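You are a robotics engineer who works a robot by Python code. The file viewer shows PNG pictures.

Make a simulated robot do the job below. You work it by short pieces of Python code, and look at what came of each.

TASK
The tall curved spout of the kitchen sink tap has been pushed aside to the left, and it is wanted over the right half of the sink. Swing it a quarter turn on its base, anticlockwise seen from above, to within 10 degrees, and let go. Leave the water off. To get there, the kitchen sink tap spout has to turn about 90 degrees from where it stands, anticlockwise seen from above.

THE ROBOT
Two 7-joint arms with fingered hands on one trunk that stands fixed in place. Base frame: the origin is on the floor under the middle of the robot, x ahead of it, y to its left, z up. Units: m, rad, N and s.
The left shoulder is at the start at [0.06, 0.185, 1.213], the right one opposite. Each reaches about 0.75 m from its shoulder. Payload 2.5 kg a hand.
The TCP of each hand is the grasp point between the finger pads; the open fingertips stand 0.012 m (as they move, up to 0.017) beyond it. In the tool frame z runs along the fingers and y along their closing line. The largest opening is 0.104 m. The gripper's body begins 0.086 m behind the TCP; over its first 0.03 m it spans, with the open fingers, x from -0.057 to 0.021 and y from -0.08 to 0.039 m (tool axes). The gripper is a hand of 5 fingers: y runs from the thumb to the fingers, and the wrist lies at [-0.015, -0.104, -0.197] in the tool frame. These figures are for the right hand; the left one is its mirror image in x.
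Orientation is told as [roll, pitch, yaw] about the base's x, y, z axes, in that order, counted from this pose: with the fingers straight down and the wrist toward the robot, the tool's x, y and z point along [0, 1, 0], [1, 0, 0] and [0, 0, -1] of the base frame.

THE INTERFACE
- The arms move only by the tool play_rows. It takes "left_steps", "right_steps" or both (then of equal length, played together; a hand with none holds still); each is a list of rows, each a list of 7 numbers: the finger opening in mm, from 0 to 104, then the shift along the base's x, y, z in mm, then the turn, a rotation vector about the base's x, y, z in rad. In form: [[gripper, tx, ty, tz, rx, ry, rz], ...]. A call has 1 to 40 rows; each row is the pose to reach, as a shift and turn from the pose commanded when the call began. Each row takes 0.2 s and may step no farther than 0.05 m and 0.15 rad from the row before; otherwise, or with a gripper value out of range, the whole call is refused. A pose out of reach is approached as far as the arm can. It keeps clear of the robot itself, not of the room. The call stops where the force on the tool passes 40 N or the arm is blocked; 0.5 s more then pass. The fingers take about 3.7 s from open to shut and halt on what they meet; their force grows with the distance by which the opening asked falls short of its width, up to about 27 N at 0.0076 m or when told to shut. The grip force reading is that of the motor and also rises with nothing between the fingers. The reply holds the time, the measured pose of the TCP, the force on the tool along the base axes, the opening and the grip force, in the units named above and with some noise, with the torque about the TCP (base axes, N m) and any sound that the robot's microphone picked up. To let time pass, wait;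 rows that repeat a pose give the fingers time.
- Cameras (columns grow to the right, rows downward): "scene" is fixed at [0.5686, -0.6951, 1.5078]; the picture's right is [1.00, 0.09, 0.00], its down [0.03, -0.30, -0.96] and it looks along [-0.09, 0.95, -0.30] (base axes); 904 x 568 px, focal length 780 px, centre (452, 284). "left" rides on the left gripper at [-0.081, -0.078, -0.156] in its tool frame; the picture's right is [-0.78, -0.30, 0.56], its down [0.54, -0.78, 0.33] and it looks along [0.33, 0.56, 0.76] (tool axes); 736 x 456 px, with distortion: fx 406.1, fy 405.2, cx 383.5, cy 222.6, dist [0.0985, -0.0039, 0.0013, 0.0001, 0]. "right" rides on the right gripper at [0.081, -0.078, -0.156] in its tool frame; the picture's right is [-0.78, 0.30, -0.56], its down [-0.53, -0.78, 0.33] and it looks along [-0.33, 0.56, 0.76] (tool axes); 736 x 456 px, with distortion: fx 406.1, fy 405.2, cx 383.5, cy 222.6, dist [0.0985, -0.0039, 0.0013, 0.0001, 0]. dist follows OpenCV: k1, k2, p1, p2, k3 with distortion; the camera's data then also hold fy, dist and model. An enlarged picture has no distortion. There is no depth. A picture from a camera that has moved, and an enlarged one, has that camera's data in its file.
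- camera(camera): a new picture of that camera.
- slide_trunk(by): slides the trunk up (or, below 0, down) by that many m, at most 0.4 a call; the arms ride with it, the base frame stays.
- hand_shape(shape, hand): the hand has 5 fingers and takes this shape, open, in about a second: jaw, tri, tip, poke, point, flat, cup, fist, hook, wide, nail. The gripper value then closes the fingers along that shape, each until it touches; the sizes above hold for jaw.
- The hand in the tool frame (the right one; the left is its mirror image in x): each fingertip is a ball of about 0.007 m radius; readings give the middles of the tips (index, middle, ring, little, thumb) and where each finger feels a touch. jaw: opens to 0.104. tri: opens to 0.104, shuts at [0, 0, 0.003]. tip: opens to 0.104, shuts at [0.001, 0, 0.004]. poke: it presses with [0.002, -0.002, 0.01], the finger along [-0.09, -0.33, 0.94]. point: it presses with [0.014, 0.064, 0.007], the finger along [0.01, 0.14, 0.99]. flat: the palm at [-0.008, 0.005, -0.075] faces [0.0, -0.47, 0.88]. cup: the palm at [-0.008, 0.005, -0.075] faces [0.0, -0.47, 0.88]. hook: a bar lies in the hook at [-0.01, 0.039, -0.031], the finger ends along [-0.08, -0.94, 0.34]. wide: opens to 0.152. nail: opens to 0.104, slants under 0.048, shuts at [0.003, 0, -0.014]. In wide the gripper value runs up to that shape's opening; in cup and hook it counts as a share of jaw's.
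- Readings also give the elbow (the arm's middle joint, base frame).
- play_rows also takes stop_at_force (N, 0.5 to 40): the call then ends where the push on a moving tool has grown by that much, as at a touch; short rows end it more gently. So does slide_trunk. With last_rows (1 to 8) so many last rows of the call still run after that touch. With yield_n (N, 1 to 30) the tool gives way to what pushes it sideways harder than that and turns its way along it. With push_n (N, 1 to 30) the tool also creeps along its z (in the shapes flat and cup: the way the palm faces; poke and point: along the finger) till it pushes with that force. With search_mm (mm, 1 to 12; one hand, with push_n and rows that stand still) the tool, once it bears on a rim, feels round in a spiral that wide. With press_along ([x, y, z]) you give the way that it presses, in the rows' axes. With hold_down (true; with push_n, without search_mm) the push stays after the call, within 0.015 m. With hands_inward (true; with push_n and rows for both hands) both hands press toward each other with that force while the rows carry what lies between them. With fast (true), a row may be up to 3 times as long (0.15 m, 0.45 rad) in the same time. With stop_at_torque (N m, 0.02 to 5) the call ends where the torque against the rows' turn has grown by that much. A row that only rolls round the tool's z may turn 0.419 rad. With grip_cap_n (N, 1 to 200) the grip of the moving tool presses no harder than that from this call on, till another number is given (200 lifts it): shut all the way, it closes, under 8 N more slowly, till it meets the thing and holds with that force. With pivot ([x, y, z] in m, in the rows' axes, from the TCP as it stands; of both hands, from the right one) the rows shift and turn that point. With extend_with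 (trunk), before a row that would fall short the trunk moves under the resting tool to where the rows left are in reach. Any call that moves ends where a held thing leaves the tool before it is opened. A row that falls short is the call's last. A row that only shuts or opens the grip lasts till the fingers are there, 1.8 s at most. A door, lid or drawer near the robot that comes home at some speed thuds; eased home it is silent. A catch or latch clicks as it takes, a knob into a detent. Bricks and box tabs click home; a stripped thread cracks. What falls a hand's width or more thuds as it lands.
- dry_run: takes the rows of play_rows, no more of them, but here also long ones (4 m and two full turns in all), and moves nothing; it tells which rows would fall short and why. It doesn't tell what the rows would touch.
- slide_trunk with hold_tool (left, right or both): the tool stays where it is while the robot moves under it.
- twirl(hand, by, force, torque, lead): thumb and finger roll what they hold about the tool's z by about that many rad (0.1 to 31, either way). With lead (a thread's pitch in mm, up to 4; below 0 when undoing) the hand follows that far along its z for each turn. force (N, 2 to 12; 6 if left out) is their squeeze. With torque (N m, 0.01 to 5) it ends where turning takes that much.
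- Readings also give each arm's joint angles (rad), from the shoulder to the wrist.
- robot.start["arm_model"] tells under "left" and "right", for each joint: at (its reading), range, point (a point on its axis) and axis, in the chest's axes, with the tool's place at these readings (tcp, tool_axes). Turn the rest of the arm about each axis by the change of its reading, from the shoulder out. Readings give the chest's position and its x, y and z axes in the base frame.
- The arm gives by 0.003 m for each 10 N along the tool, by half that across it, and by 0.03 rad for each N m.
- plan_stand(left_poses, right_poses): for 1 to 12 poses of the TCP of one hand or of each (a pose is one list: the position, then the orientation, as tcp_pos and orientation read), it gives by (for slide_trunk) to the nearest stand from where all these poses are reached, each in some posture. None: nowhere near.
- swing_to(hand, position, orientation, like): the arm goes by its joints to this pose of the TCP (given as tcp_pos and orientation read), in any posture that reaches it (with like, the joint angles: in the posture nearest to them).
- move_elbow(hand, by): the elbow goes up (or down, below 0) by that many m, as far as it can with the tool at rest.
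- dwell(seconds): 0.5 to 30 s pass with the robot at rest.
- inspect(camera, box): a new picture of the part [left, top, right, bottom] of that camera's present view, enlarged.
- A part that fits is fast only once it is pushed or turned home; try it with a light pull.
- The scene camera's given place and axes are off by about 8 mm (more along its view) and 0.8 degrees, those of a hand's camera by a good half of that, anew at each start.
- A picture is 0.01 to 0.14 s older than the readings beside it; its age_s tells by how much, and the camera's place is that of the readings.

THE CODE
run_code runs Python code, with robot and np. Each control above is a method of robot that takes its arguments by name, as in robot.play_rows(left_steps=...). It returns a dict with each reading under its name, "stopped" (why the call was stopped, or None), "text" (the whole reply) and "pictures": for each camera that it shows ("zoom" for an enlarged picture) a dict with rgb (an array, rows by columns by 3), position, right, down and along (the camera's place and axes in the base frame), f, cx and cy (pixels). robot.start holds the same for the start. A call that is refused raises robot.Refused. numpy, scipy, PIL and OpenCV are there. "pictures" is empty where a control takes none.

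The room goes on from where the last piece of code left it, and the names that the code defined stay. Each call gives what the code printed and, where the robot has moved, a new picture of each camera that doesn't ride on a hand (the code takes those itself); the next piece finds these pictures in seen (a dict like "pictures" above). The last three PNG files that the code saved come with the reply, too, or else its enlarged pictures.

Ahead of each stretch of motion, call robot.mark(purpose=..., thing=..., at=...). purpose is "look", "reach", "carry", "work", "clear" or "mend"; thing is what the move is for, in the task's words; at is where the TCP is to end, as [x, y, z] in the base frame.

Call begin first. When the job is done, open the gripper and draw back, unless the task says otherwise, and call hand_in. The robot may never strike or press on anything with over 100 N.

Request:
begin()

```text
The code runs in /workdir/runs/start0.
t: 0.0
left_tcp_pos: [0.2935, 0.3984, 1.3006]
left_orientation: [-0.002, 0.002, 0.001]
left_wrist_force: [0.1, 0.5, -0.4]
left_moment: [-0.02, 0.0, 0.0]
left_width: 0.1035
left_grasp_force: 0.1
left_shape: jaw
left_fingertips: [[-0.0068, 0.058, 0.0032], [0.0116, 0.059, 0.0034], [0.028, 0.06, -0.0004], [0.0432, 0.0574, -0.0193], [-0.0004, -0.0593, 0.0014]]
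left_joint angles: [0.67, 2.126, 0.014, 1.646, 2.128, -1.564, 0.072]
left_elbow: [-0.0123, 0.416, 1.3386]
right_tcp_pos: [0.4739, -0.2895, 1.2577]
right_orientation: [0.0, 0.001, -0.002]
right_wrist_force: [-0.9, 0.5, -0.6]
right_moment: [0.01, -0.03, -0.04]
right_width: 0.1036
right_grasp_force: 0.1
right_shape: jaw
right_fingertips: [[0.0057, 0.0577, 0.0028], [-0.0114, 0.0592, 0.0042], [-0.0274, 0.059, -0.0006], [-0.0431, 0.0567, -0.0189], [0.0, -0.0588, 0.0028]]
right_joint angles: [2.117, 1.025, -1.389, 1.517, 1.513, -1.663, 0.483]
right_elbow: [0.192, -0.4076, 1.2961]
trunk travel left (down, up): [-0.768, 0.082]
chest position: [0.0028, 0.0008, 1.2127]
chest axes: [[1.0, -0.0002, -0.0023], [0.0002, 1.0, -0.0004], [0.0023, 0.0004, 1.0]]
at 0 s; pictures: scene
```

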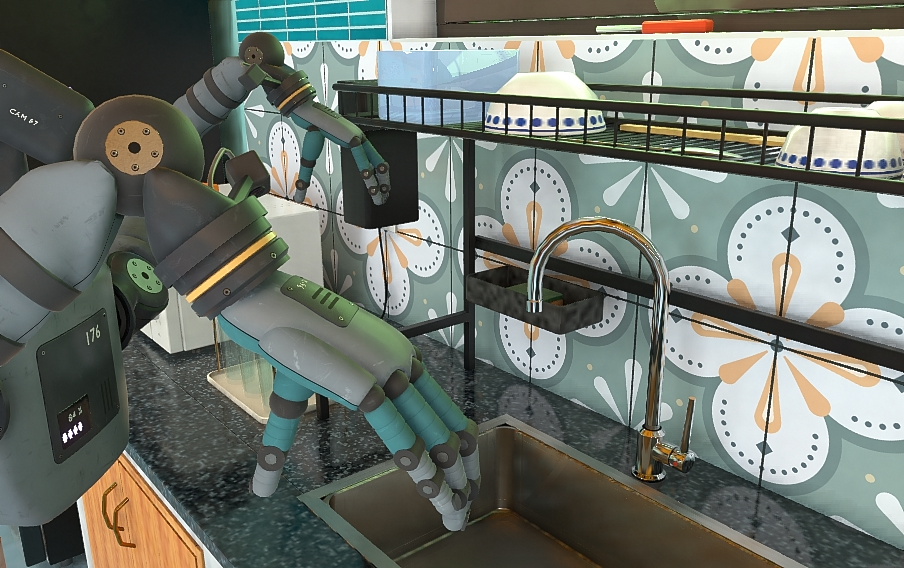

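```python
from PIL import Image
import json
P={}
for c in ['scene','left','right']:
    r=robot.camera(camera=c)
    p=r['pictures'][c]; P[c]=p
    print(c,{k:(np.round(v,4).tolist() if k!='rgb' and not isinstance(v,str) else None) for k,v in p.items()})
    Image.fromarray(p['rgb']).save(f'{c}0.png')
print(robot.start.keys())
print(robot.start['arm_model'])
```

```text
scene {'position': [0.5686, -0.6951, 1.5078], 'right': [0.9958, 0.0913, 0.0], 'down': [0.0271, -0.2952, -0.9551], 'along': [-0.0872, 0.9511, -0.2964], 'f': 780.3, 'cx': 452.0, 'cy': 284.0, 'age_s': 0.129, 'rgb': None}
left {'position': [0.2158, 0.317, 1.4565], 'right': [-0.2941, -0.7774, -0.556], 'down': [-0.7765, 0.5335, -0.3353], 'along': [0.5572, 0.3331, -0.7606], 'f': 406.1, 'cx': 383.5, 'cy': 222.6, 'fy': 405.2, 'dist': [0.0985, -0.0039, 0.0013, 0.0001, 0.0], 'model': None, 'age_s': 0.117, 'rgb': None}
right {'position': [0.3953, -0.2087, 1.4139], 'right': [0.2956, -0.7754, 0.558], 'down': [-0.7771, -0.535, -0.3316], 'along': [0.5556, -0.3355, -0.7607], 'f': 406.1, 'cx': 383.5, 'cy': 222.6, 'fy': 405.2, 'dist': [0.0985, -0.0039, 0.0013, 0.0001, 0.0], 'model': None, 'age_s': 0.126, 'rgb': None}
dict_keys(['stopped', 'text', 't', 'left_tcp_pos', 'left_orientation', 'left_wrist_force', 'left_moment', 'left_width', 'left_grasp_force', 'left_shape', 'left_fingertips', 'left_joint angles', 'left_elbow', 'right_tcp_pos', 'right_orientation', 'right_wrist_force', 'right_moment', 'right_width', 'right_grasp_force', 'right_shape', 'right_fingertips', 'right_joint angles', 'right_elbow', 'trunk travel left (down, up)', 'chest position', 'chest axes', 'pictures', 'arm_model'])
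{'left': {'at': [0.67038, 2.12616, 0.01326, 1.6455, 2.12668, -1.56451, 0.07243], 'range': [[-1.15192, 2.96706], [-0.40143, 2.56563], [-2.56563, 2.56563], [0.03491, 2.51327], [-2.86234, 2.86234], [-2.00713, 2.00713], [-3.00197, 3.00197]], 'point': [[0.0572, 0.1243, 0.0001], [0.0572, 0.1845, 0.0002], [0.0306, 0.2533, 0.0336], [-0.016, 0.4137, 0.1242], [0.0437, 0.4249, 0.1823], [0.182, 0.4126, 0.2862], [0.2153, 0.4127, 0.2425]], 'axis': [[0.0, -1.0, -0.0004], [0.7822, -0.0003, 0.6231], [0.3285, -0.8496, -0.4127], [0.5398, 0.5274, -0.6561], [-0.7974, 0.0707, -0.5992], [-0.0558, -0.9975, -0.0434], [-0.6058, -0.0007, 0.7956]], 'slides': [False, False, False, False, False, False, False], 'tcp': [0.2874, 0.3977, 0.0895], 'tool_axes': [[-0.0017, 1.0, -0.0004], [1.0, 0.0017, 0.005], [0.005, -0.0004, -1.0]]}, 'right': {'at': [2.11621, 1.02521, -1.38893, 1.51599, 1.51285, -1.6626, 0.48346], 'range': [[-1.15192, 2.96706], [-0.40143, 2.56563], [-2.56563, 2.56563], [0.03491, 2.51327], [-2.86234, 2.86234], [-2.00713, 2.00713], [-3.00197, 3.00197]], 'point': [[0.0572, -0.1253, 0.0], [0.0572, -0.1855, 0.0], [0.0931, -0.2547, 0.0219], [0.1893, -0.4061, 0.0847], [0.2502, -0.386, 0.139], [0.3624, -0.3058, 0.2441], [0.3957, -0.3058, 0.2003]], 'axis': [[0.0, -1.0, -0.0004], [0.5208, 0.0003, -0.8537], [0.443, -0.8549, 0.2699], [-0.6442, -0.0942, 0.759], [0.6468, 0.4626, 0.6063], [0.3702, -0.8855, 0.2807], [0.6046, 0.0003, -0.7965]], 'slides': [False, False, False, False, False, False, False], 'tcp': [0.4675, -0.2907, 0.0472], 'tool_axes': [[0.0, 1.0, 0.0004], [1.0, 0.0, 0.0035], [0.0035, 0.0004, -1.0]]}}
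at 0 s; pictures: scene0.png, left0.png, right0.png
```

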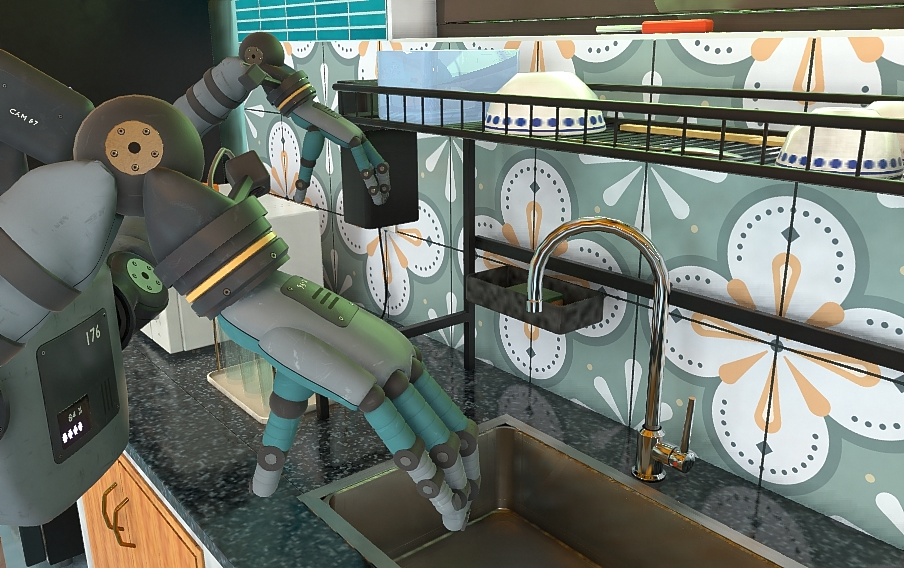

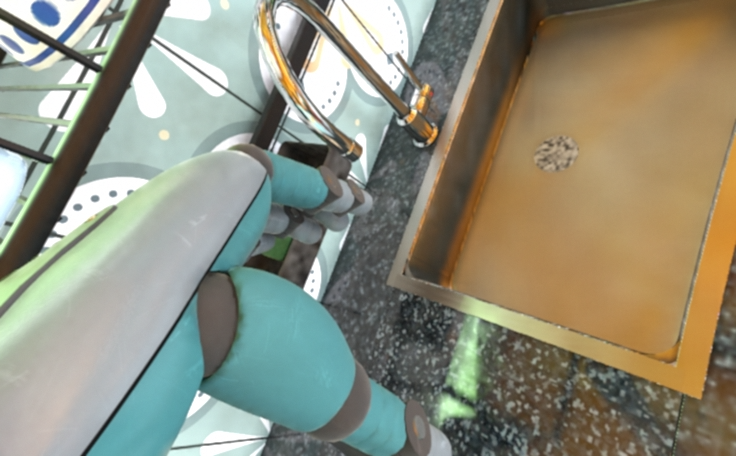

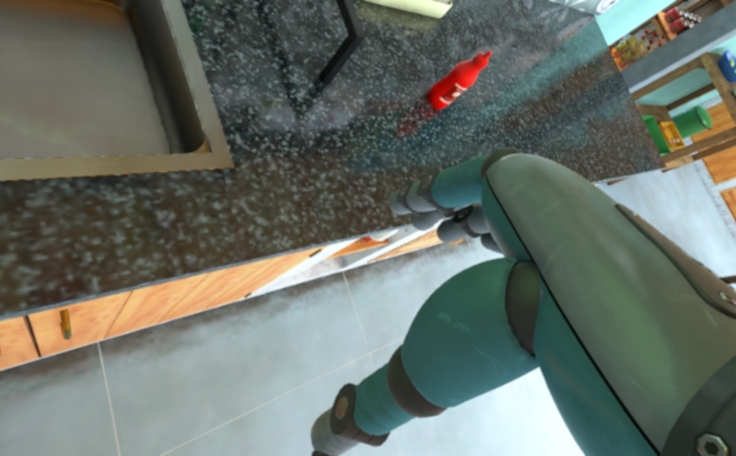

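```python
Z={}
for n,c,b in [('zs','scene',[490,190,730,500]),('zl','left',[235,0,475,180])]:
    r=robot.inspect(camera=c,box=b)
    p=r['pictures']['zoom']; Z[n]=p
    print(n,p['rgb'].shape,{k:(np.round(v,4).tolist() if k!='rgb' and not isinstance(v,str) else None) for k,v in p.items()})
    Image.fromarray(p['rgb']).save(f'{n}.png')
```

```text
zs (568, 904, 3) {'position': [0.5686, -0.6951, 1.5078], 'right': [0.9958, 0.0913, 0.0], 'down': [0.0271, -0.2952, -0.9551], 'along': [-0.0872, 0.9511, -0.2964], 'f': 1429.7, 'cx': 162.5, 'cy': 172.2, 'age_s': 0.129, 'rgb': None}
zl (454, 736, 3) {'position': [0.2158, 0.317, 1.4565], 'right': [-0.2941, -0.7774, -0.556], 'down': [-0.7765, 0.5335, -0.3353], 'along': [0.5572, 0.3331, -0.7606], 'f': 1053.5, 'cx': 440.1, 'cy': 563.8, 'age_s': 0.117, 'rgb': None}
at 0 s; pictures: zs.png, zl.png
```

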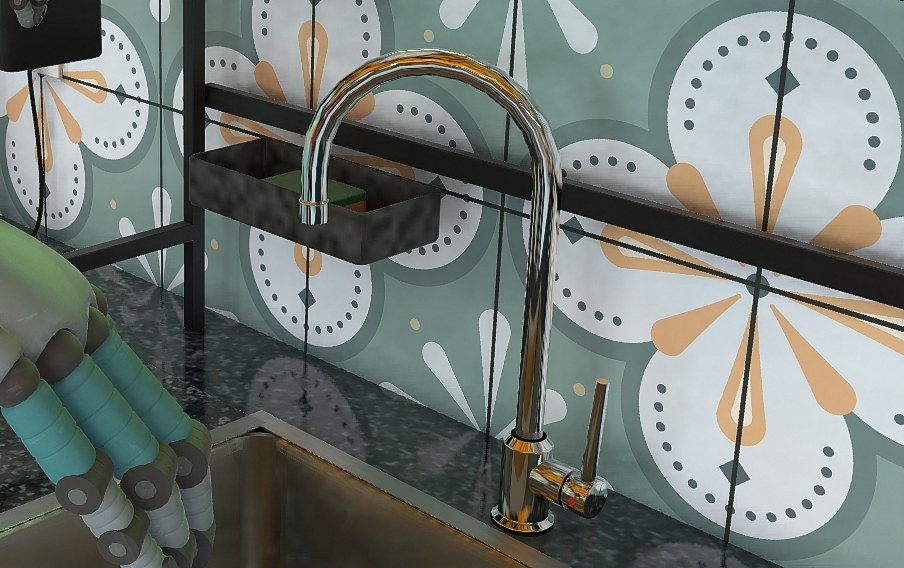

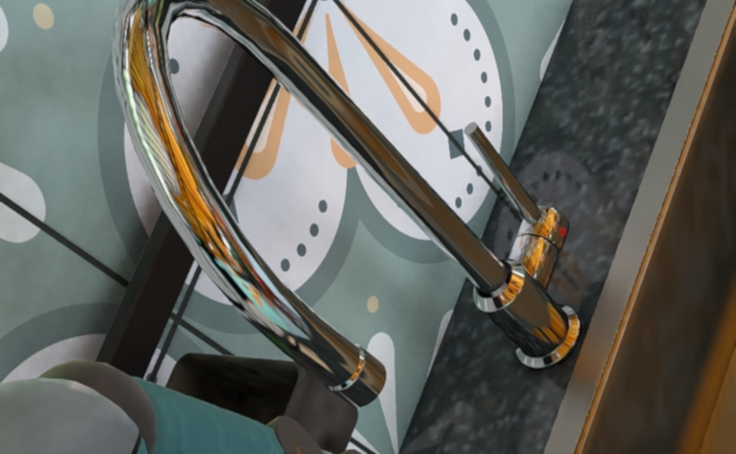

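```python
import cv2
def ray(p,u,v):
    if 'dist' in p and p['dist'] is not None:
        K=np.array([[p['f'],0,p['cx']],[0,p['fy'],p['cy']],[0,0,1]])
        x,y=cv2.undistortPoints(np.array([[[u,v]]],float),K,np.array(p['dist']))[0,0]
    else:
        x=(u-p['cx'])/p['f']; y=(v-p['cy'])/p['f']
    d=x*np.array(p['right'])+y*np.array(p['down'])+np.array(p['along'])
    return np.array(p['position']),d/np.linalg.norm(d)
def tri(*rs):
    A=np.zeros((3,3));b=np.zeros(3)
    for o,d in rs:
        M=np.eye(3)-np.outer(d,d);A+=M;b+=M@o
    X=np.linalg.solve(A,b)
    return X,[float(np.linalg.norm(np.cross(X-o,d))) for o,d in rs]
def proj(p,X):
    X=np.atleast_2d(X)-np.array(p['position'])
    c=np.stack([X@np.array(p['right']),X@np.array(p['down']),X@np.array(p['along'])],1)
    if 'dist' in p and p['dist'] is not None:
        K=np.array([[p['f'],0,p['cx']],[0,p['fy'],p['cy']],[0,0,1]])
        return cv2.projectPoints(c,np.zeros(3),np.zeros(3),K,np.array(p['dist']))[0][:,0]
    return np.stack([p['cx']+p['f']*c[:,0]/c[:,2],p['cy']+p['f']*c[:,1]/c[:,2]],1)
def onz(p,u,v,z):
    o,d=ray(p,u,v); return o+d*(z-o[2])/d[2]
np.set_printoptions(precision=4,suppress=True)
for n,a,b in [('tip',(314,221),(368,386)),('ring',(314,203),(350,368)),('base',(522,520),(548,337)),('neck',(528,438),(497,280)),('lever',(603,381),(471,129))]:
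    print(n,tri(ray(Z['zs'],*a),ray(Z['zl'],*b)))
print('sink back left',tri(ray(P['scene'],506,415),ray(P['left'],388,284)))
print('sink front left',tri(ray(P['scene'],298,497),ray(P['left'],701,398)))
```

```text
tip (array([0.5922, 0.4744, 1.1029]), [0.00018691040372662994, 0.00018691040372679964])
ring (array([0.5917, 0.4724, 1.12  ]), [7.27992027216507e-05, 7.279920272106493e-05])
base (array([0.7807, 0.4297, 0.8492]), [0.0006291962196176404, 0.0006291962196174468])
neck (array([0.7795, 0.4276, 0.9297]), [0.0006404283806233065, 0.0006404283806233131])
lever (array([0.8257, 0.3801, 1.0077]), [0.0005939277134457955, 0.0005939277134458389])
sink back left (array([0.5465, 0.6227, 0.8429]), [0.002745734493769395, 0.0027457344937696702])
sink front left (array([0.2355, 0.3099, 0.8495]), [0.007017783081759076, 0.007017783081759055])
at 0 s; pictures: none, as the robot has not moved
```

```python
B=np.array([0.780,0.428]); T0=np.array([0.592,0.473])
zc=0.847
S=P['scene']
n=np.array([-1,-1,0])/2**.5; t=np.array([1,-1,0])/2**.5  # out of wall, to the right along wall
def loc(X): 
    d=X-np.array([*B,0]); return np.array([d@n,d@t,X[2]])
for nm,uv in [('post back',(469,371)),('post front?',(323,420)),('wall1',(560,398)),('wall2',(760,487)),('wall3',(900,548)),('edge1',(128,450)),('edge2',(225,566))]:
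    X=onz(S,*uv,zc); print(nm,X,loc(X))
for nm,uv in [('sink fr right',(233,167)),('rack foot',(322,84)),('edge',(0,318)),('edge',(380,232))]:
    X=onz(P['right'],*uv,zc); print(nm,X,loc(X))
def onplane(p,u,v,nrm,pt):
    o,d=ray(p,u,v); return o+d*((pt-o)@nrm)/(d@nrm)
pb=onz(S,469,371,zc)
for nm,uv in [('shelf front left low',(338,118)),('shelf front left top',(336,84)),('post top',(469,140)),('holder bottom',(362,228)),('holder b2',(418,220)),('tray l',(468,275)),('tray l low',(469,302)),('bar',(400,332))]:
    X=onplane(S,*uv,t,pb); print(nm,X,loc(X))
print('tray corner',tri(ray(Z['zs'],362,214),ray(Z['zl'],303,366)),tri(ray(Z['zs'],440,190),ray(Z['zl'],186,354)))
u=np.array([*(T0-B),0]);R=np.linalg.norm(u);u/=R
nn=np.cross(u,[0,0,1])
for uv in [(314,221),(314,203),(315,170),(320,130),(345,90),(380,70),(430,62),(480,75),(525,112),(545,160),(545,200),(530,420)]:
    X=onplane(Z['zs'],*uv,nn,np.array([*B,0])); print(uv,X,(X-np.array([*B,0]))@u)
r=robot.inspect(camera='scene',box=[480,240,630,335]); Z['tip']=r['pictures']['zoom']; Image.fromarray(Z['tip']['rgb']).save('a.png'); print(Z['tip']['f'])
r=robot.inspect(camera='scene',box=[190,30,560,260]); Z['rack']=r['pictures']['zoom']; Image.fromarray(Z['rack']['rgb']).save('b.png')
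```

```text
post back [0.4661 0.8141 0.847 ] [-0.0511 -0.495   0.847 ]
post front? [0.2158 0.5677 0.847 ] [ 0.3001 -0.4977  0.847 ]
wall1 [0.6513 0.7004 0.847 ] [-0.1016 -0.2836  0.847 ]
wall2 [0.9481 0.4089 0.847 ] [-0.1054  0.1323  0.847 ]
wall3 [1.0952 0.2687 0.847 ] [-0.1102  0.3355  0.847 ]
edge1 [-0.086   0.4297  0.847 ] [ 0.6112 -0.6136  0.847 ]
edge2 [0.1905 0.1473 0.847 ] [ 0.6153 -0.2183  0.847 ]
sink fr right [ 0.7361 -0.1962  0.847 ] [0.4724 0.4104 0.847 ]
rack foot [ 0.9947 -0.2386  0.847 ] [0.3196 0.6232 0.847 ]
edge [ 0.4501 -0.1111  0.847 ] [0.6145 0.1479 0.847 ]
edge [ 0.7876 -0.4589  0.847 ] [0.6218 0.6325 0.847 ]
shelf front left low [0.2584 0.6064 1.3865] [ 0.2426 -0.495   1.3865]
shelf front left top [0.2577 0.6057 1.4416] [ 0.2437 -0.495   1.4416]
post top [0.4632 0.8112 1.3282] [-0.047  -0.495   1.3282]
holder bottom [0.2866 0.6346 1.1928] [ 0.2028 -0.495   1.1928]
holder b2 [0.3747 0.7227 1.1895] [ 0.0781 -0.495   1.1895]
tray l [0.4629 0.811  1.0584] [-0.0466 -0.495   1.0584]
tray l low [0.4652 0.8132 1.0002] [-0.0498 -0.495   1.0002]
bar [0.3417 0.6897 0.9772] [ 0.1249 -0.495   0.9772]
tray corner (array([0.6354, 0.5061, 1.101 ]), [0.0012336886354664355, 0.0012336886354663936]) (array([0.7096, 0.5784, 1.1021]), [0.0011533714572660764, 0.0011533714572659918])
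(314, 221) [0.5922 0.4729 1.1036] 0.19305749695086927
(314, 203) [0.5917 0.4731 1.1198] 0.1935790596570201
(315, 170) [0.5917 0.4731 1.1494] 0.193660192183112
(320, 130) [0.5947 0.4723 1.185 ] 0.19051268345326527
(345, 90) [0.6141 0.4677 1.2212] 0.17056354733510184
(380, 70) [0.6417 0.4611 1.2403] 0.14219616102953683
(430, 62) [0.6809 0.4517 1.25  ] 0.10190846976816416
(480, 75) [0.7201 0.4423 1.2423] 0.0615408421597439
(525, 112) [0.7564 0.4337 1.2147] 0.024287995816940675
(545, 160) [0.7744 0.4293 1.1764] 0.005783550033378916
(545, 200) [0.7769 0.4287 1.1428] 0.0031925779049669016
(530, 420) [0.7796 0.4281 0.9459] 0.0004151932616042079
4665.3
at 0 s; pictures: a.png, b.png
```

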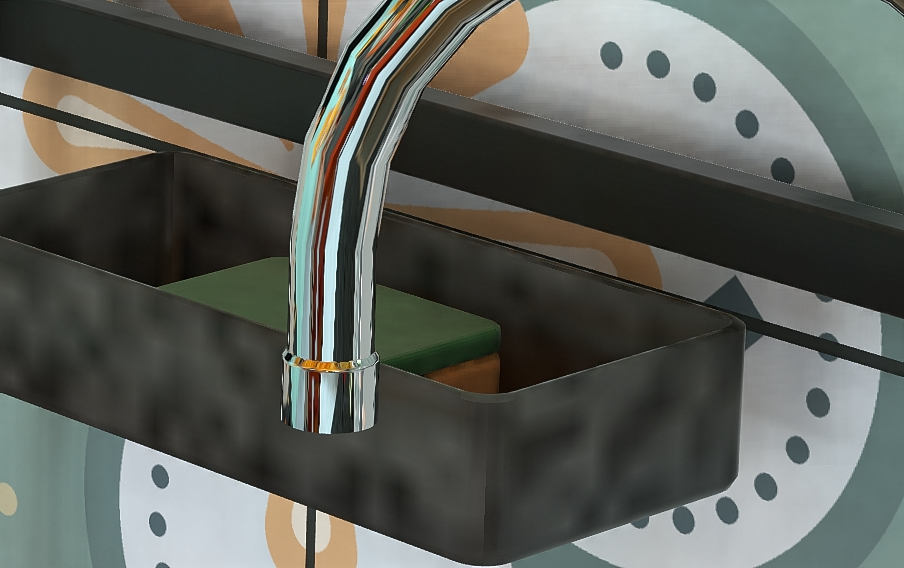

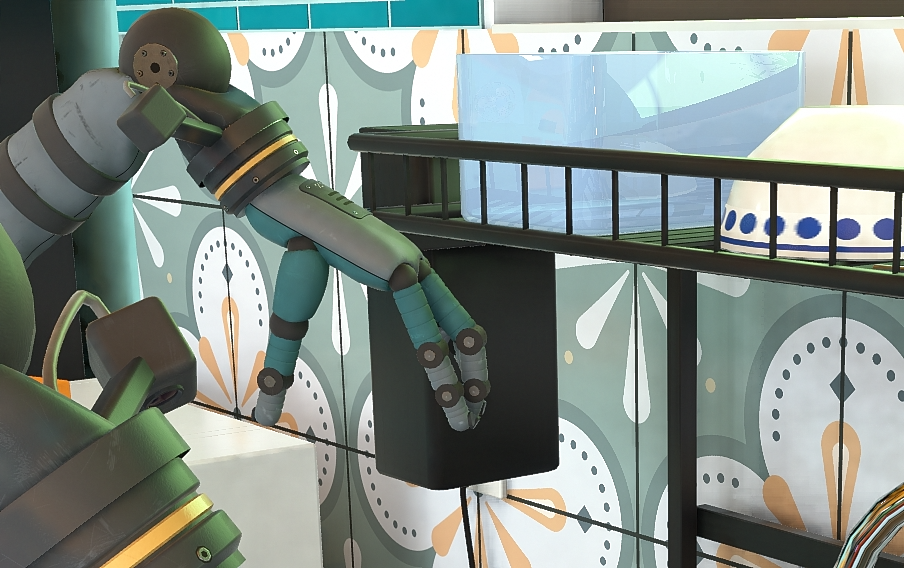

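```python
from scipy.spatial.transform import Rotation as Rot, Slerp
def planeof(p,a,b):
    o,d1=ray(p,*a);_,d2=ray(p,*b);m=np.cross(d1,d2);return m/np.linalg.norm(m),o
m2,o2=planeof(P['left'],(155,5),(15,255))
for uv in [(400,222),(640,254),(890,285)]:
    X=onplane(Z['rack'],*uv,m2,o2);print('low rail',X,loc(X))
R0=np.array([[0,1,0],[1,0,0],[0,0,-1.]]).T
def Rof(rpy): return Rot.from_euler('xyz',rpy).as_matrix()@R0
def rpyof(Rm): return Rot.from_matrix(Rm@R0.T).as_euler('xyz')
def Rside(phi):
    p=np.radians(phi);z=np.array([np.cos(p),np.sin(p),0]);x=np.array([0,0,-1.]);return np.stack([x,np.cross(z,x),z],1)
def rows(p0,Rm0,poses):
    return [[float(g),*((p-p0)*1000).tolist(),*Rot.from_matrix(Rm@Rm0.T).as_rotvec().tolist()] for g,p,Rm in poses]
p0=np.array(robot.start['left_tcp_pos']);Rs=Rof(robot.start['left_orientation'])
a0=np.degrees(np.arctan2(*(T0-B)[::-1]));print(a0,R)
zg=1.16
def arc(a): return np.array([B[0]+R*np.cos(np.radians(a)),B[1]+R*np.sin(np.radians(a)),zg])
for f0,f1 in [(-40,0),(-40,8),(-40,16)]:
    ps=[(60,arc(a0)-0.06*Rside(f0)[:,2],Rside(f0)),(60,arc(a0),Rside(f0))]+[(20,arc(a0+93*s),Rside(f0+(f1-f0)*s)) for s in np.linspace(.1,1,10)]
    print(f0,f1,robot.dry_run(left_steps=rows(p0,Rs,ps))['text'])
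```

```text
low rail [0.195  1.0191 1.3449] [-0.0043 -0.8316  1.3449]
low rail [0.4495 0.6034 1.3646] [ 0.1097 -0.3578  1.3646]
low rail [0.607  0.3181 1.3813] [ 0.2    -0.0446  1.3813]
166.53885169257703 0.19331063085097006
-40 0 every row is in reach
left fingertips at the last pose, as now bent (base frame): [[0.746, 0.296, 1.167], [0.747, 0.297, 1.15], [0.743, 0.298, 1.133], [0.724, 0.295, 1.118], [0.746, 0.179, 1.161]]
-40 8 every row is in reach
left fingertips at the last pose, as now bent (base frame): [[0.738, 0.296, 1.167], [0.739, 0.297, 1.15], [0.735, 0.297, 1.133], [0.716, 0.291, 1.118], [0.754, 0.18, 1.161]]
-40 16 left hand would fall short: row 12 (row 12: joint 7 at its end (1 is at the shoulder); short by 0.012 m and 0.035 rad; no clear posture reaches the last pose from here; it does with the tool turned by [0.0, 0.0, -0.524] rad about the base axes; with extend_with the robot looks for a place from which the rows are in reach)
left fingertips at the last pose, as now bent (base frame): [[0.73, 0.294, 1.167], [0.731, 0.296, 1.15], [0.727, 0.295, 1.133], [0.709, 0.287, 1.118], [0.762, 0.182, 1.161]]
at 0 s; pictures: scene
```

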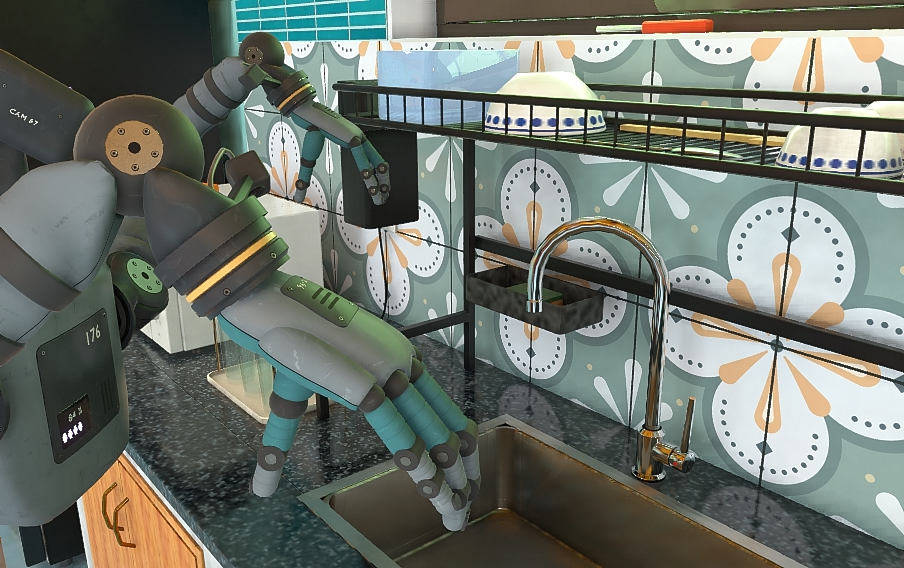

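```python
def nz(p,u,v):
    o,d=ray(p,u,v);return loc(o)[[0,2]],d[2]/(d@n)
for uv in [(400,222),(640,254),(890,285),(400,146),(640,160),(890,176)]: print('s',nz(Z['rack'],*uv))
for uv in [(155,5),(85,130),(15,255)]: print('l',nz(P['left'],*uv))
(o1,k1),(o2_,k2)=nz(Z['rack'],640,254),nz(P['left'],85,130)
nx=(o2_[1]-o1[1]+k1*o1[0]-k2*o2_[0])/(k1-k2);print('rail n,z',nx,o1[1]+k1*(nx-o1[0]))
M=robot.start['arm_model']['left'];C0=np.array(robot.start['chest position'])
def fk(q):
    Rr=np.eye(3);tt=np.zeros(3);pts=[]
    for i in range(7):
        a=np.array(M['axis'][i]);a/=np.linalg.norm(a);p=np.array(M['point'][i])
        pts.append(Rr@p+tt+C0)
        Ri=Rot.from_rotvec(a*(q[i]-M['at'][i])).as_matrix()
        tt=Rr@(p-Ri@p)+tt;Rr=Rr@Ri
    return Rr@np.array(M['tcp'])+tt+C0,Rr@np.array(M['tool_axes']).T,np.array(pts)
from scipy.optimize import least_squares
rg=np.array(M['range'])
def ik(p,Rm,q0):
    def f(q):
        a,b,_=fk(q);return np.r_[(a-p)*10,Rot.from_matrix(b@Rm.T).as_rotvec()*2,(q-q0)*.02]
    s=least_squares(f,np.clip(q0,rg[:,0]+1e-3,rg[:,1]-1e-3),bounds=(rg[:,0],rg[:,1]));return s.x,np.linalg.norm(s.fun[:6])
f0=-36
G=arc(a0);G[2]=zg=1.162
Rg=Rside(f0)
pre=G-0.055*Rg[:,2]-0.004*Rg[:,1]
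def bez(ps,s):
    ps=[np.array(p,float) for p in ps]
    while len(ps)>1: ps=[a*(1-s)+b*s for a,b in zip(ps[:-1],ps[1:])]
    return ps[0]
N=22
sl=Slerp([0,1],Rot.from_matrix([Rs,Rg]))
sm=lambda s:s*s*(3-2*s)
path=[]
for i in range(1,N+1):
    s=sm(i/N)
    path.append((104-(104-60)*min(1,i/(N*.8)),bez([p0,[0.33,0.38,1.17],[0.46,0.46,1.16],pre],s),sl(s).as_matrix()))
q=np.array(robot.start['left_joint angles'])
for g,p,Rm in path+[(60,G,Rg)]+[(20,arc(a0+92*s),Rside(f0+(4-f0)*s)) for s in np.linspace(.1,1,10)]:
    q,e=ik(p,Rm,q);_,_,pts=fk(q)
    print(np.round(loc(p),3),'wr',np.round(loc(pts[5]),3),'el',np.round(loc(pts[3]),3),'cam',np.round(loc(p+Rm@[-.081,-.078,-.156]),3),np.round(q,2),round(e,3))
print(robot.dry_run(left_steps=rows(p0,Rs,path))['text'])
```

```text
s (array([0.9436, 1.5078]), np.float64(0.17184302725423056))
s (array([0.9436, 1.5078]), np.float64(0.17176434923174952))
s (array([0.9436, 1.5078]), np.float64(0.17008148079798172))
s (array([0.9436, 1.5078]), np.float64(0.10172557686148853))
s (array([0.9436, 1.5078]), np.float64(0.09763281514767559))
s (array([0.9436, 1.5078]), np.float64(0.09542350896070106))
l (array([0.4774, 1.4565]), np.float64(0.25960677174329305))
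l (array([0.4774, 1.4565]), np.float64(0.24947888611122193))
l (array([0.4774, 1.4565]), np.float64(0.2489130963237659))
rail n,z 0.10716328411726601 1.3641241519219942
[ 0.365 -0.322  1.298] wr [ 0.427 -0.408  1.495] el [ 0.568 -0.551  1.336] cam [ 0.476 -0.321  1.455] [ 0.66  2.12  0.01  1.65  2.12 -1.55  0.08] 0.0
[ 0.364 -0.32   1.292] wr [ 0.426 -0.411  1.487] el [ 0.567 -0.554  1.328] cam [ 0.474 -0.322  1.449] [ 0.71  2.1  -0.03  1.68  2.11 -1.54  0.11] 0.0
[ 0.362 -0.317  1.282] wr [ 0.423 -0.414  1.474] el [ 0.565 -0.559  1.317] cam [ 0.47  -0.323  1.441] [ 0.78  2.07 -0.1   1.71  2.1  -1.51  0.15] 0.0
[ 0.359 -0.313  1.269] wr [ 0.419 -0.419  1.456] el [ 0.565 -0.564  1.305] cam [ 0.464 -0.325  1.43 ] [ 0.87  2.04 -0.21  1.75  2.09 -1.46  0.19] 0.0
[ 0.353 -0.308  1.255] wr [ 0.413 -0.425  1.436] el [ 0.569 -0.57   1.294] cam [ 0.456 -0.328  1.417] [ 0.97  2.04 -0.36  1.79  2.09 -1.38  0.23] 0.0
[ 0.346 -0.302  1.24 ] wr [ 0.406 -0.431  1.413] el [ 0.574 -0.575  1.285] cam [ 0.445 -0.331  1.403] [ 1.05  2.05 -0.51  1.83  2.1  -1.27  0.25] 0.0
[ 0.335 -0.296  1.226] wr [ 0.396 -0.436  1.389] el [ 0.578 -0.579  1.278] cam [ 0.431 -0.335  1.388] [ 1.11  2.06 -0.65  1.85  2.12 -1.15  0.27] 0.0
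[ 0.322 -0.289  1.213] wr [ 0.385 -0.442  1.363] el [ 0.579 -0.581  1.272] cam [ 0.415 -0.339  1.373] [ 1.16  2.06 -0.78  1.85  2.15 -1.03  0.28] 0.0
[ 0.306 -0.282  1.2  ] wr [ 0.372 -0.446  1.338] el [ 0.576 -0.582  1.266] cam [ 0.397 -0.343  1.359] [ 1.19  2.05 -0.9   1.84  2.18 -0.91  0.28] 0.0
[ 0.288 -0.275  1.19 ] wr [ 0.358 -0.449  1.312] el [ 0.571 -0.58   1.259] cam [ 0.377 -0.348  1.344] [ 1.22  2.03 -1.01  1.81  2.23 -0.8   0.27] 0.0
[ 0.268 -0.268  1.182] wr [ 0.343 -0.45   1.287] el [ 0.562 -0.578  1.251] cam [ 0.356 -0.352  1.331] [ 1.25  1.99 -1.11  1.77  2.29 -0.69  0.26] 0.0
[ 0.247 -0.261  1.175] wr [ 0.328 -0.449  1.264] el [ 0.551 -0.573  1.242] cam [ 0.334 -0.356  1.317] [ 1.29  1.94 -1.21  1.72  2.37 -0.6   0.23] 0.0
[ 0.226 -0.254  1.17 ] wr [ 0.314 -0.446  1.242] el [ 0.539 -0.567  1.233] cam [ 0.314 -0.359  1.305] [ 1.33  1.89 -1.31  1.66  2.47 -0.52  0.18] 0.0
[ 0.205 -0.247  1.166] wr [ 0.3   -0.442  1.222] el [ 0.527 -0.56   1.224] cam [ 0.294 -0.361  1.294] [ 1.4   1.83 -1.42  1.6   2.6  -0.45  0.12] 0.0
[ 0.186 -0.241  1.164] wr [ 0.288 -0.436  1.205] el [ 0.515 -0.552  1.217] cam [ 0.276 -0.363  1.283] [ 1.48  1.77 -1.53  1.54  2.76 -0.39  0.02] 0.0
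[ 0.168 -0.236  1.163] wr [ 0.277 -0.429  1.189] el [ 0.505 -0.543  1.205] cam [ 0.26  -0.363  1.273] [ 1.72  1.73 -1.78  1.48  2.86 -0.35 -0.03] 0.001
[ 0.152 -0.231  1.162] wr [ 0.268 -0.421  1.177] el [ 0.497 -0.535  1.189] cam [ 0.246 -0.363  1.265] [ 2.24  1.71 -2.27  1.43  2.86 -0.32 -0.01] 0.002
[ 0.138 -0.227  1.162] wr [ 0.264 -0.414  1.169] el [ 0.492 -0.529  1.18 ] cam [ 0.235 -0.363  1.257] [ 2.55  1.72 -2.57  1.41  2.86 -0.28  0.02] 0.035
[ 0.128 -0.223  1.162] wr [ 0.265 -0.407  1.17 ] el [ 0.491 -0.528  1.183] cam [ 0.226 -0.362  1.251] [ 2.54  1.7  -2.57  1.43  2.86 -0.21  0.08] 0.123
[ 0.12  -0.221  1.162] wr [ 0.266 -0.402  1.172] el [ 0.489 -0.527  1.186] cam [ 0.22  -0.361  1.247] [ 2.53  1.69 -2.57  1.44  2.86 -0.17  0.14] 0.186
[ 0.115 -0.219  1.162] wr [ 0.267 -0.399  1.173] el [ 0.488 -0.526  1.188] cam [ 0.216 -0.361  1.244] [ 2.52  1.68 -2.57  1.45  2.86 -0.14  0.17] 0.224
[ 0.114 -0.218  1.162] wr [ 0.267 -0.398  1.173] el [ 0.488 -0.526  1.189] cam [ 0.215 -0.36   1.243] [ 2.52  1.68 -2.57  1.45  2.86 -0.13  0.18] 0.238
[ 0.101 -0.165  1.162] wr [ 0.235 -0.343  1.147] el [ 0.442 -0.461  1.241] cam [ 0.203 -0.307  1.243] [ 2.1   1.29 -2.57  1.24  1.48  0.43  1.94] 0.003
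[ 0.126 -0.146  1.162] wr [ 0.272 -0.315  1.147] el [ 0.449 -0.475  1.239] cam [ 0.237 -0.281  1.243] [ 2.18  1.35 -2.57  1.48  2.05  0.4   1.28] 0.001
[ 0.148 -0.124  1.162] wr [ 0.305 -0.283  1.147] el [ 0.448 -0.472  1.242] cam [ 0.268 -0.251  1.243] [ 2.19  1.34 -2.57  1.65  2.5   0.54  0.84] 0.001
[ 0.166 -0.099  1.162] wr [ 0.334 -0.246  1.147] el [ 0.439 -0.453  1.254] cam [ 0.295 -0.217  1.243] [ 2.17  1.25 -2.57  1.76  2.72  0.75  0.68] 0.0
[ 0.18  -0.071  1.162] wr [ 0.357 -0.207  1.145] el [ 0.429 -0.428  1.251] cam [ 0.316 -0.18   1.243] [ 2.01  1.16 -2.39  1.81  2.86  0.93  0.56] 0.015
[ 0.189 -0.042  1.162] wr [ 0.376 -0.163  1.144] el [ 0.442 -0.407  1.107] cam [ 0.333 -0.14   1.243] [ 0.75  0.99 -0.75  1.8   2.86  0.97 -0.2 ] 0.026
[ 0.193 -0.011  1.162] wr [ 0.388 -0.12   1.147] el [ 0.439 -0.365  1.095] cam [ 0.343 -0.099  1.243] [ 0.83  0.83 -0.79  1.73  2.82  1.1  -0.27] 0.0
[0.192 0.02  1.162] wr [ 0.394 -0.075  1.147] el [ 0.441 -0.32   1.089] cam [ 0.348 -0.058  1.243] [ 0.91  0.67 -0.83  1.6   2.74  1.19 -0.29] 0.0
[0.187 0.05  1.162] wr [ 0.395 -0.03   1.147] el [ 0.447 -0.274  1.092] cam [ 0.348 -0.016  1.243] [ 0.99  0.52 -0.87  1.41  2.67  1.23 -0.28] 0.0
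[0.176 0.08  1.162] wr [0.389 0.014 1.147] el [ 0.458 -0.229  1.104] cam [0.342 0.025 1.243] [ 1.09  0.36 -0.9   1.16  2.6   1.23 -0.23] 0.0
[0.161 0.107 1.162] wr [0.378 0.056 1.147] el [ 0.477 -0.179  1.13 ] cam [0.33  0.063 1.243] [ 1.21  0.18 -0.93  0.78  2.54  1.17 -0.12] 0.0
left hand would fall short: row 19, 20, 21, 22 (row 19: joint 3, 5 at its end (1 is at the shoulder); short by 0.013 m and 0.07 rad; another posture of the arm reaches the last pose; with extend_with the robot looks for a place from which the rows are in reach)
left fingertips at the last pose, as now bent (base frame): [[0.58, 0.547, 1.169], [0.581, 0.547, 1.152], [0.579, 0.551, 1.135], [0.562, 0.559, 1.12], [0.511, 0.453, 1.163]]
at 0 s; pictures: scene
```

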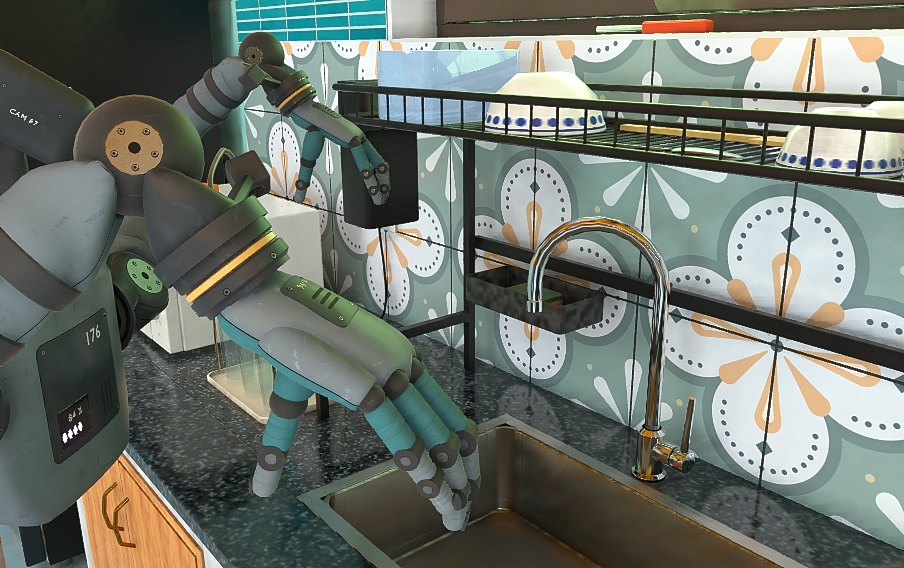

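```python
def ike(p,Rm,q0,ez):
    def f(q):
        a,b,pts=fk(q);return np.r_[(a-p)*10,Rot.from_matrix(b@Rm.T).as_rotvec()*2,(pts[3][2]-ez)*3,(q-q0)*.003]
    s=least_squares(f,np.clip(q0,rg[:,0]+1e-3,rg[:,1]-1e-3),bounds=(rg[:,0],rg[:,1]));return s.x,np.linalg.norm(s.fun[:6])
for ez in [1.05,1.09,1.14]:
  for q0 in [np.array([.7,1.5,-.7,1.4,1.3,.6,1.0]),np.array([.7,1.5,-.7,1.4,1.3,-.6,1.0])]:
    q=q0;print('ez',ez)
    for p,Rm in [(pre,Rg),(G,Rg)]+[(arc(a0+92*s),Rside(f0+(4-f0)*s)) for s in np.linspace(.2,1,5)]:
        q,e=ike(p,Rm,q,ez);print('  ',np.round(q,2),round(e,3),np.round(fk(q)[2][3],3))
```

```text
ez 1.05
   [ 0.06  1.23  0.07  1.29 -0.22  0.26  3.  ] 0.151 [0.086 0.44  1.125]
   [ 0.46  1.18 -0.31  1.23 -0.24  0.17  3.  ] 0.147 [0.125 0.432 1.124]
   [ 0.28  0.85  0.13  1.65  0.55 -0.46  1.84] 0.0 [0.128 0.39  1.05 ]
   [ 0.41  0.82 -0.17  1.81 -0.1  -0.74  2.47] 0.0 [0.152 0.381 1.05 ]
   [ 0.66  0.65 -0.47  1.73 -0.39 -1.02  2.62] 0.0 [0.208 0.342 1.05 ]
   [ 0.82  0.33 -0.49  1.41 -0.67 -1.09  2.63] 0.0 [0.262 0.263 1.05 ]
   [ 1.01 -0.11 -0.07  0.86 -1.31 -0.86  2.74] 0.057 [0.298 0.155 1.088]
ez 1.05
   [ 0.35  0.8   0.53  1.3   1.48 -0.75  0.71] 0.0 [0.138 0.387 1.05 ]
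   [ 0.54  0.7   0.42  1.24  1.31 -0.73  0.74] 0.0 [0.179 0.366 1.05 ]
   [ 0.28  0.85  0.13  1.65  0.55 -0.46  1.84] 0.0 [0.128 0.39  1.05 ]
   [ 0.41  0.82 -0.17  1.81 -0.1  -0.74  2.47] 0.0 [0.152 0.381 1.05 ]
   [ 0.66  0.65 -0.47  1.73 -0.39 -1.02  2.62] 0.0 [0.208 0.342 1.05 ]
   [ 0.82  0.33 -0.49  1.41 -0.67 -1.09  2.63] 0.0 [0.262 0.263 1.05 ]
   [ 1.01 -0.11 -0.07  0.86 -1.31 -0.86  2.74] 0.057 [0.298 0.155 1.088]
ez 1.09
   [ 0.06  1.28  0.03  1.29 -0.16  0.25  3.  ] 0.096 [0.084 0.444 1.138]
   [ 0.51  1.23 -0.41  1.23 -0.18  0.16  3.  ] 0.092 [0.124 0.437 1.136]
   [ 0.27  1.06 -0.06  1.65  0.28 -0.37  2.34] 0.0 [0.115 0.42  1.09 ]
   [ 0.5   1.01 -0.41  1.81 -0.17 -0.77  2.77] 0.0 [0.148 0.41  1.09 ]
   [ 0.81  0.82 -0.76  1.73 -0.33 -1.1   2.85] 0.0 [0.211 0.373 1.09 ]
   [ 0.98  0.51 -0.85  1.41 -0.48 -1.23  2.86] 0.0 [0.27  0.304 1.09 ]
   [ 1.05 -0.11 -0.07  0.8  -1.33 -0.88  2.78] 0.01 [0.302 0.154 1.096]
ez 1.09
   [ 0.17  1.05  0.3   1.3   1.9  -0.46  0.65] 0.0 [0.101 0.423 1.09 ]
   [ 0.43  1.    0.05  1.24  1.73 -0.4   0.77] 0.0 [0.139 0.413 1.09 ]
   [ 0.27  1.06 -0.06  1.65  0.28 -0.37  2.34] 0.0 [0.115 0.42  1.09 ]
   [ 0.5   1.01 -0.41  1.81 -0.17 -0.77  2.77] 0.0 [0.148 0.41  1.09 ]
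   [ 0.81  0.82 -0.76  1.73 -0.33 -1.1   2.85] 0.0 [0.211 0.373 1.09 ]
   [ 0.98  0.51 -0.85  1.41 -0.48 -1.23  2.86] 0.0 [0.27  0.304 1.09 ]
   [ 1.05 -0.11 -0.07  0.8  -1.33 -0.88  2.78] 0.01 [0.302 0.154 1.096]
ez 1.14
   [ 0.05  1.34 -0.01  1.3  -0.09  0.24  3.  ] 0.027 [0.083 0.448 1.153]
   [ 0.6   1.28 -0.55  1.24 -0.11  0.15  3.  ] 0.023 [0.123 0.441 1.151]
   [ 0.39  1.27 -0.38  1.65 -0.14 -0.35  3.  ] 0.0 [0.11  0.441 1.14 ]
   [ 0.71  1.16 -0.73  1.82 -0.2  -0.81  3.  ] 0.017 [0.149 0.427 1.131]
   [ 1.01  0.92 -1.04  1.73 -0.25 -1.15  3.  ] 0.026 [0.216 0.389 1.127]
   [ 1.15  0.6  -1.13  1.42 -0.33 -1.3   3.  ] 0.026 [0.276 0.323 1.126]
   [ 1.21  0.17 -0.92  0.78 -0.6  -1.17  3.  ] 0.017 [0.316 0.216 1.13 ]
ez 1.14
   [ 0.06  1.29  0.07  1.3   2.64 -0.27  0.2 ] 0.0 [0.084 0.445 1.14 ]
   [ 0.53  1.24 -0.4   1.24  2.53 -0.18  0.3 ] 0.0 [0.124 0.438 1.14 ]
   [ 0.44  1.3  -0.48  1.65  2.86  0.36  0.04] 0.027 [0.111 0.443 1.148]
   [ 0.8   1.19 -0.89  1.81  2.86  0.82  0.  ] 0.044 [0.151 0.431 1.143]
   [ 1.05  0.93 -1.13  1.73  2.86  1.16 -0.06] 0.026 [0.217 0.391 1.134]
   [ 1.22  0.62 -1.26  1.41  2.86  1.32 -0.05] 0.0 [0.278 0.328 1.14 ]
   [ 1.26  0.21 -1.08  0.78  2.65  1.2  -0.07] 0.0 [0.318 0.223 1.14 ]
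at 0 s; pictures: none, as the robot has not moved
```

```python
def Rsp(phi,pitch):
    Rm=Rside(phi);return Rot.from_rotvec(Rm[:,1]*np.radians(pitch)).as_matrix()@Rm
qs=np.array(robot.start['left_joint angles'])
for f0,f1,pit,ez in [(-34,2,8,1.07)]:
    Rg=Rsp(f0,pit);print(Rg)
    pre=G-0.06*Rg[:,2]-0.004*Rg[:,1]
    qp,e=ike(pre,Rg,np.array([.35,.8,.5,1.3,1.5,-.75,.7]),ez);print(qp,e)
    for s in np.linspace(0,1,13):
        p,Rm,pts=fk(qs+(qp-qs)*s)
        print(np.round(loc(p),3),'wr',np.round(loc(pts[5]),3),'idx',np.round(loc(p+Rm@[-.015,.07,0]),3),'lit',np.round(loc(p+Rm@[.052,.07,-.02]),3),'th',np.round(loc(p+Rm@[0,-.06,.01]),3),'cam',np.round(loc(p+Rm@[-.081,-.078,-.156]),3))
    q=qp
    for i,(p,Rm) in enumerate([(pre+(G-pre)*s,Rg) for s in np.linspace(.25,1,4)]+[(arc(a0+92*s),Rsp(f0+(f1-f0)*s,pit)) for s in np.linspace(0,1,41)[1:]]):
        q,e=ik(p,Rm,q)
        if i%4==3: print(np.round(q,2),round(e,3),np.round(fk(q)[2][3],3))
```

```text
[[-0.1154  0.5592  0.821 ]
 [ 0.0778  0.829  -0.5538]
 [-0.9903  0.     -0.1392]]
[ 0.2983  0.9252  0.4718  1.3877  1.3413 -0.7587  0.9189] 5.332048055954846e-06
[ 0.367 -0.325  1.302] wr [ 0.431 -0.41   1.499] idx [ 0.329 -0.265  1.303] lit [ 0.281 -0.312  1.323] th [ 0.41  -0.367  1.292] cam [ 0.48  -0.324  1.458]
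[ 0.343 -0.304  1.3  ] wr [ 0.411 -0.409  1.485] idx [ 0.302 -0.246  1.307] lit [ 0.257 -0.297  1.322] th [ 0.387 -0.344  1.285] cam [ 0.457 -0.317  1.454]
[ 0.32  -0.284  1.297] wr [ 0.39  -0.408  1.47 ] idx [ 0.277 -0.229  1.311] lit [ 0.233 -0.282  1.319] th [ 0.365 -0.32   1.278] cam [ 0.433 -0.311  1.45 ]
[ 0.297 -0.266  1.294] wr [ 0.37  -0.407  1.452] idx [ 0.252 -0.214  1.314] lit [ 0.21  -0.27   1.315] th [ 0.344 -0.297  1.272] cam [ 0.41  -0.307  1.445]
[ 0.276 -0.25   1.291] wr [ 0.351 -0.407  1.431] idx [ 0.228 -0.203  1.316] lit [ 0.188 -0.26   1.308] th [ 0.324 -0.276  1.266] cam [ 0.386 -0.305  1.438]
[ 0.254 -0.236  1.286] wr [ 0.333 -0.406  1.408] idx [ 0.203 -0.195  1.315] lit [ 0.167 -0.253  1.298] th [ 0.305 -0.257  1.26 ] cam [ 0.362 -0.304  1.43 ]
[ 0.232 -0.225  1.28 ] wr [ 0.315 -0.405  1.383] idx [ 0.178 -0.191  1.311] lit [ 0.146 -0.247  1.285] th [ 0.285 -0.24   1.253] cam [ 0.338 -0.306  1.418]
[ 0.211 -0.217  1.271] wr [ 0.3   -0.404  1.355] idx [ 0.153 -0.19   1.303] lit [ 0.126 -0.245  1.269] th [ 0.266 -0.225  1.246] cam [ 0.315 -0.309  1.404]
[ 0.19  -0.213  1.259] wr [ 0.286 -0.403  1.325] idx [ 0.128 -0.193  1.29 ] lit [ 0.107 -0.245  1.248] th [ 0.246 -0.214  1.237] cam [ 0.292 -0.315  1.386]
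[ 0.169 -0.211  1.243] wr [ 0.274 -0.402  1.293] idx [ 0.105 -0.199  1.273] lit [ 0.089 -0.246  1.223] th [ 0.227 -0.206  1.225] cam [ 0.27  -0.321  1.364]
[ 0.15  -0.212  1.223] wr [ 0.265 -0.4    1.258] idx [ 0.083 -0.208  1.249] lit [ 0.074 -0.25   1.194] th [ 0.208 -0.202  1.21 ] cam [ 0.251 -0.329  1.338]
[ 0.132 -0.216  1.199] wr [ 0.259 -0.399  1.221] idx [ 0.063 -0.22   1.22 ] lit [ 0.062 -0.256  1.16 ] th [ 0.19  -0.2    1.191] cam [ 0.234 -0.338  1.307]
[ 0.116 -0.222  1.17 ] wr [ 0.257 -0.396  1.183] idx [ 0.047 -0.234  1.185] lit [ 0.053 -0.262  1.122] th [ 0.173 -0.201  1.169] cam [ 0.22  -0.348  1.272]
[ 0.5   0.85  0.26  1.31  1.2  -0.69  0.98] 0.0 [0.161 0.392 1.071]
[ 0.42  0.77  0.3   1.53  0.88 -0.71  1.27] 0.0 [0.155 0.378 1.048]
[ 0.41  0.64  0.31  1.69  0.6  -0.8   1.45] 0.0 [0.163 0.352 1.026]
[ 0.44  0.51  0.27  1.79  0.34 -0.88  1.56] 0.0 [0.177 0.322 1.011]
[ 0.49  0.38  0.21  1.84  0.1  -0.94  1.64] 0.0 [0.195 0.289 1.002]
[ 0.54  0.25  0.14  1.82 -0.12 -0.97  1.71] 0.0 [0.212 0.255 1.   ]
[ 0.61  0.13  0.08  1.75 -0.34 -0.97  1.79] 0.0 [0.229 0.223 1.005]
[ 0.68  0.03  0.04  1.63 -0.56 -0.95  1.89] 0.0 [0.246 0.195 1.017]
[ 0.78 -0.04  0.01  1.45 -0.76 -0.93  2.04] 0.0 [0.263 0.175 1.035]
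[ 0.9  -0.08 -0.02  1.21 -0.95 -0.92  2.23] 0.0 [0.283 0.162 1.061]
[ 1.07 -0.1  -0.06  0.87 -1.11 -0.93  2.49] 0.0 [0.305 0.157 1.101]
at 0 s; pictures: none, as the robot has not moved
```

```python
handpts=np.array([[x,y,z] for x in (-.024,.058) for y,z in [(.074,.011),(.074,-.04),(.06,-.07),(.039,-.1),(.0,-.13),(-.04,-.17),(-.07,-.22)]]+[[-.11,-.078,-.156],[-.09,-.06,-.14]])
def clear_shelf(p,Rm,nf=0.26):
    L=np.array([loc(p+Rm@h) for h in handpts])
    dn=np.maximum(L[:,0]-nf,0);dz=np.maximum(np.maximum(1.365-L[:,2],L[:,2]-1.46),0)
    return np.hypot(dn,dz).min()
for mid,ph,pt,ez in [([0.43,0.43,1.16],-28,16,1.06),([0.40,0.42,1.15],-28,20,1.07),([0.45,0.45,1.15],-28,16,1.06)]:
    mid=np.array(mid);Rmid=Rsp(ph,pt)
    qm,e=ike(mid,Rmid,np.array([.0,.9,.5,1.9,1.3,-.75,.9]),ez);print(mid,qm,e,fk(qm)[2][3])
    print([round(clear_shelf(*fk(qs+(qm-qs)*s)[:2]),3) for s in np.linspace(0,1,11)])
    print(np.array([fk(qs+(qm-qs)*s)[0] for s in np.linspace(0,1,6)]))
    q=qm;sl=Slerp([0,1],Rot.from_matrix([Rmid,Rg]))
    for s in np.linspace(.1,1,10):
        q,e=ik(mid+(pre-mid)*s,sl(s).as_matrix(),q)
    print(q,fk(q)[2][3])
```

```text
[0.43 0.43 1.16] [-0.4587  0.8551  0.961   2.1455  0.9915 -0.8424  1.5385] 1.1935597744115754e-05 [-0.0023  0.3998  1.06  ]
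[np.float64(0.024), np.float64(0.017), np.float64(0.014), np.float64(0.024), np.float64(0.043), np.float64(0.055), np.float64(0.065), np.float64(0.082), np.float64(0.094), np.float64(0.098), np.float64(0.11)]
[[0.2903 0.398  1.3023]
 [0.3698 0.3698 1.2576]
 [0.4258 0.3429 1.2199]
 [0.4577 0.3375 1.1945]
 [0.4621 0.3679 1.1765]
 [0.43   0.43   1.16  ]]
[ 0.1148  1.1481  0.3251  1.3879  1.601  -0.5055  0.9619] [0.0911 0.4341 1.111 ]
[0.4  0.42 1.15] [-0.639   0.8203  1.1016  2.2508  1.0317 -0.8671  1.5446] 1.1750368418303405e-05 [-0.0344  0.3949  1.07  ]
[np.float64(0.024), np.float64(0.019), np.float64(0.022), np.float64(0.035), np.float64(0.053), np.float64(0.068), np.float64(0.085), np.float64(0.1), np.float64(0.116), np.float64(0.12), np.float64(0.131)]
[[0.2903 0.398  1.3023]
 [0.3692 0.3605 1.2507]
 [0.4197 0.3269 1.2073]
 [0.4443 0.3202 1.1792]
 [0.4409 0.3542 1.1613]
 [0.4    0.42   1.15  ]]
[ 0.0491  1.2263  0.2828  1.3881  1.7154 -0.4194  0.9453] [0.0836 0.4413 1.1281]
[0.45 0.45 1.15] [-0.3745  0.8848  0.8715  2.0152  1.0106 -0.7944  1.4606] 1.090482709429317e-05 [0.0141 0.4039 1.06  ]
[np.float64(0.024), np.float64(0.014), np.float64(0.009), np.float64(0.015), np.float64(0.031), np.float64(0.04), np.float64(0.054), np.float64(0.07), np.float64(0.076), np.float64(0.083), np.float64(0.094)]
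[[0.2903 0.398  1.3023]
 [0.3713 0.3772 1.2626]
 [0.4314 0.3574 1.2273]
 [0.4681 0.3569 1.2   ]
 [0.4773 0.3886 1.1761]
 [0.45   0.45   1.15  ]]
[ 0.1462  1.1097  0.3478  1.3879  1.5514 -0.5485  0.9623] [0.0955 0.4301 1.103 ]
at 0 s; pictures: none, as the robot has not moved
```

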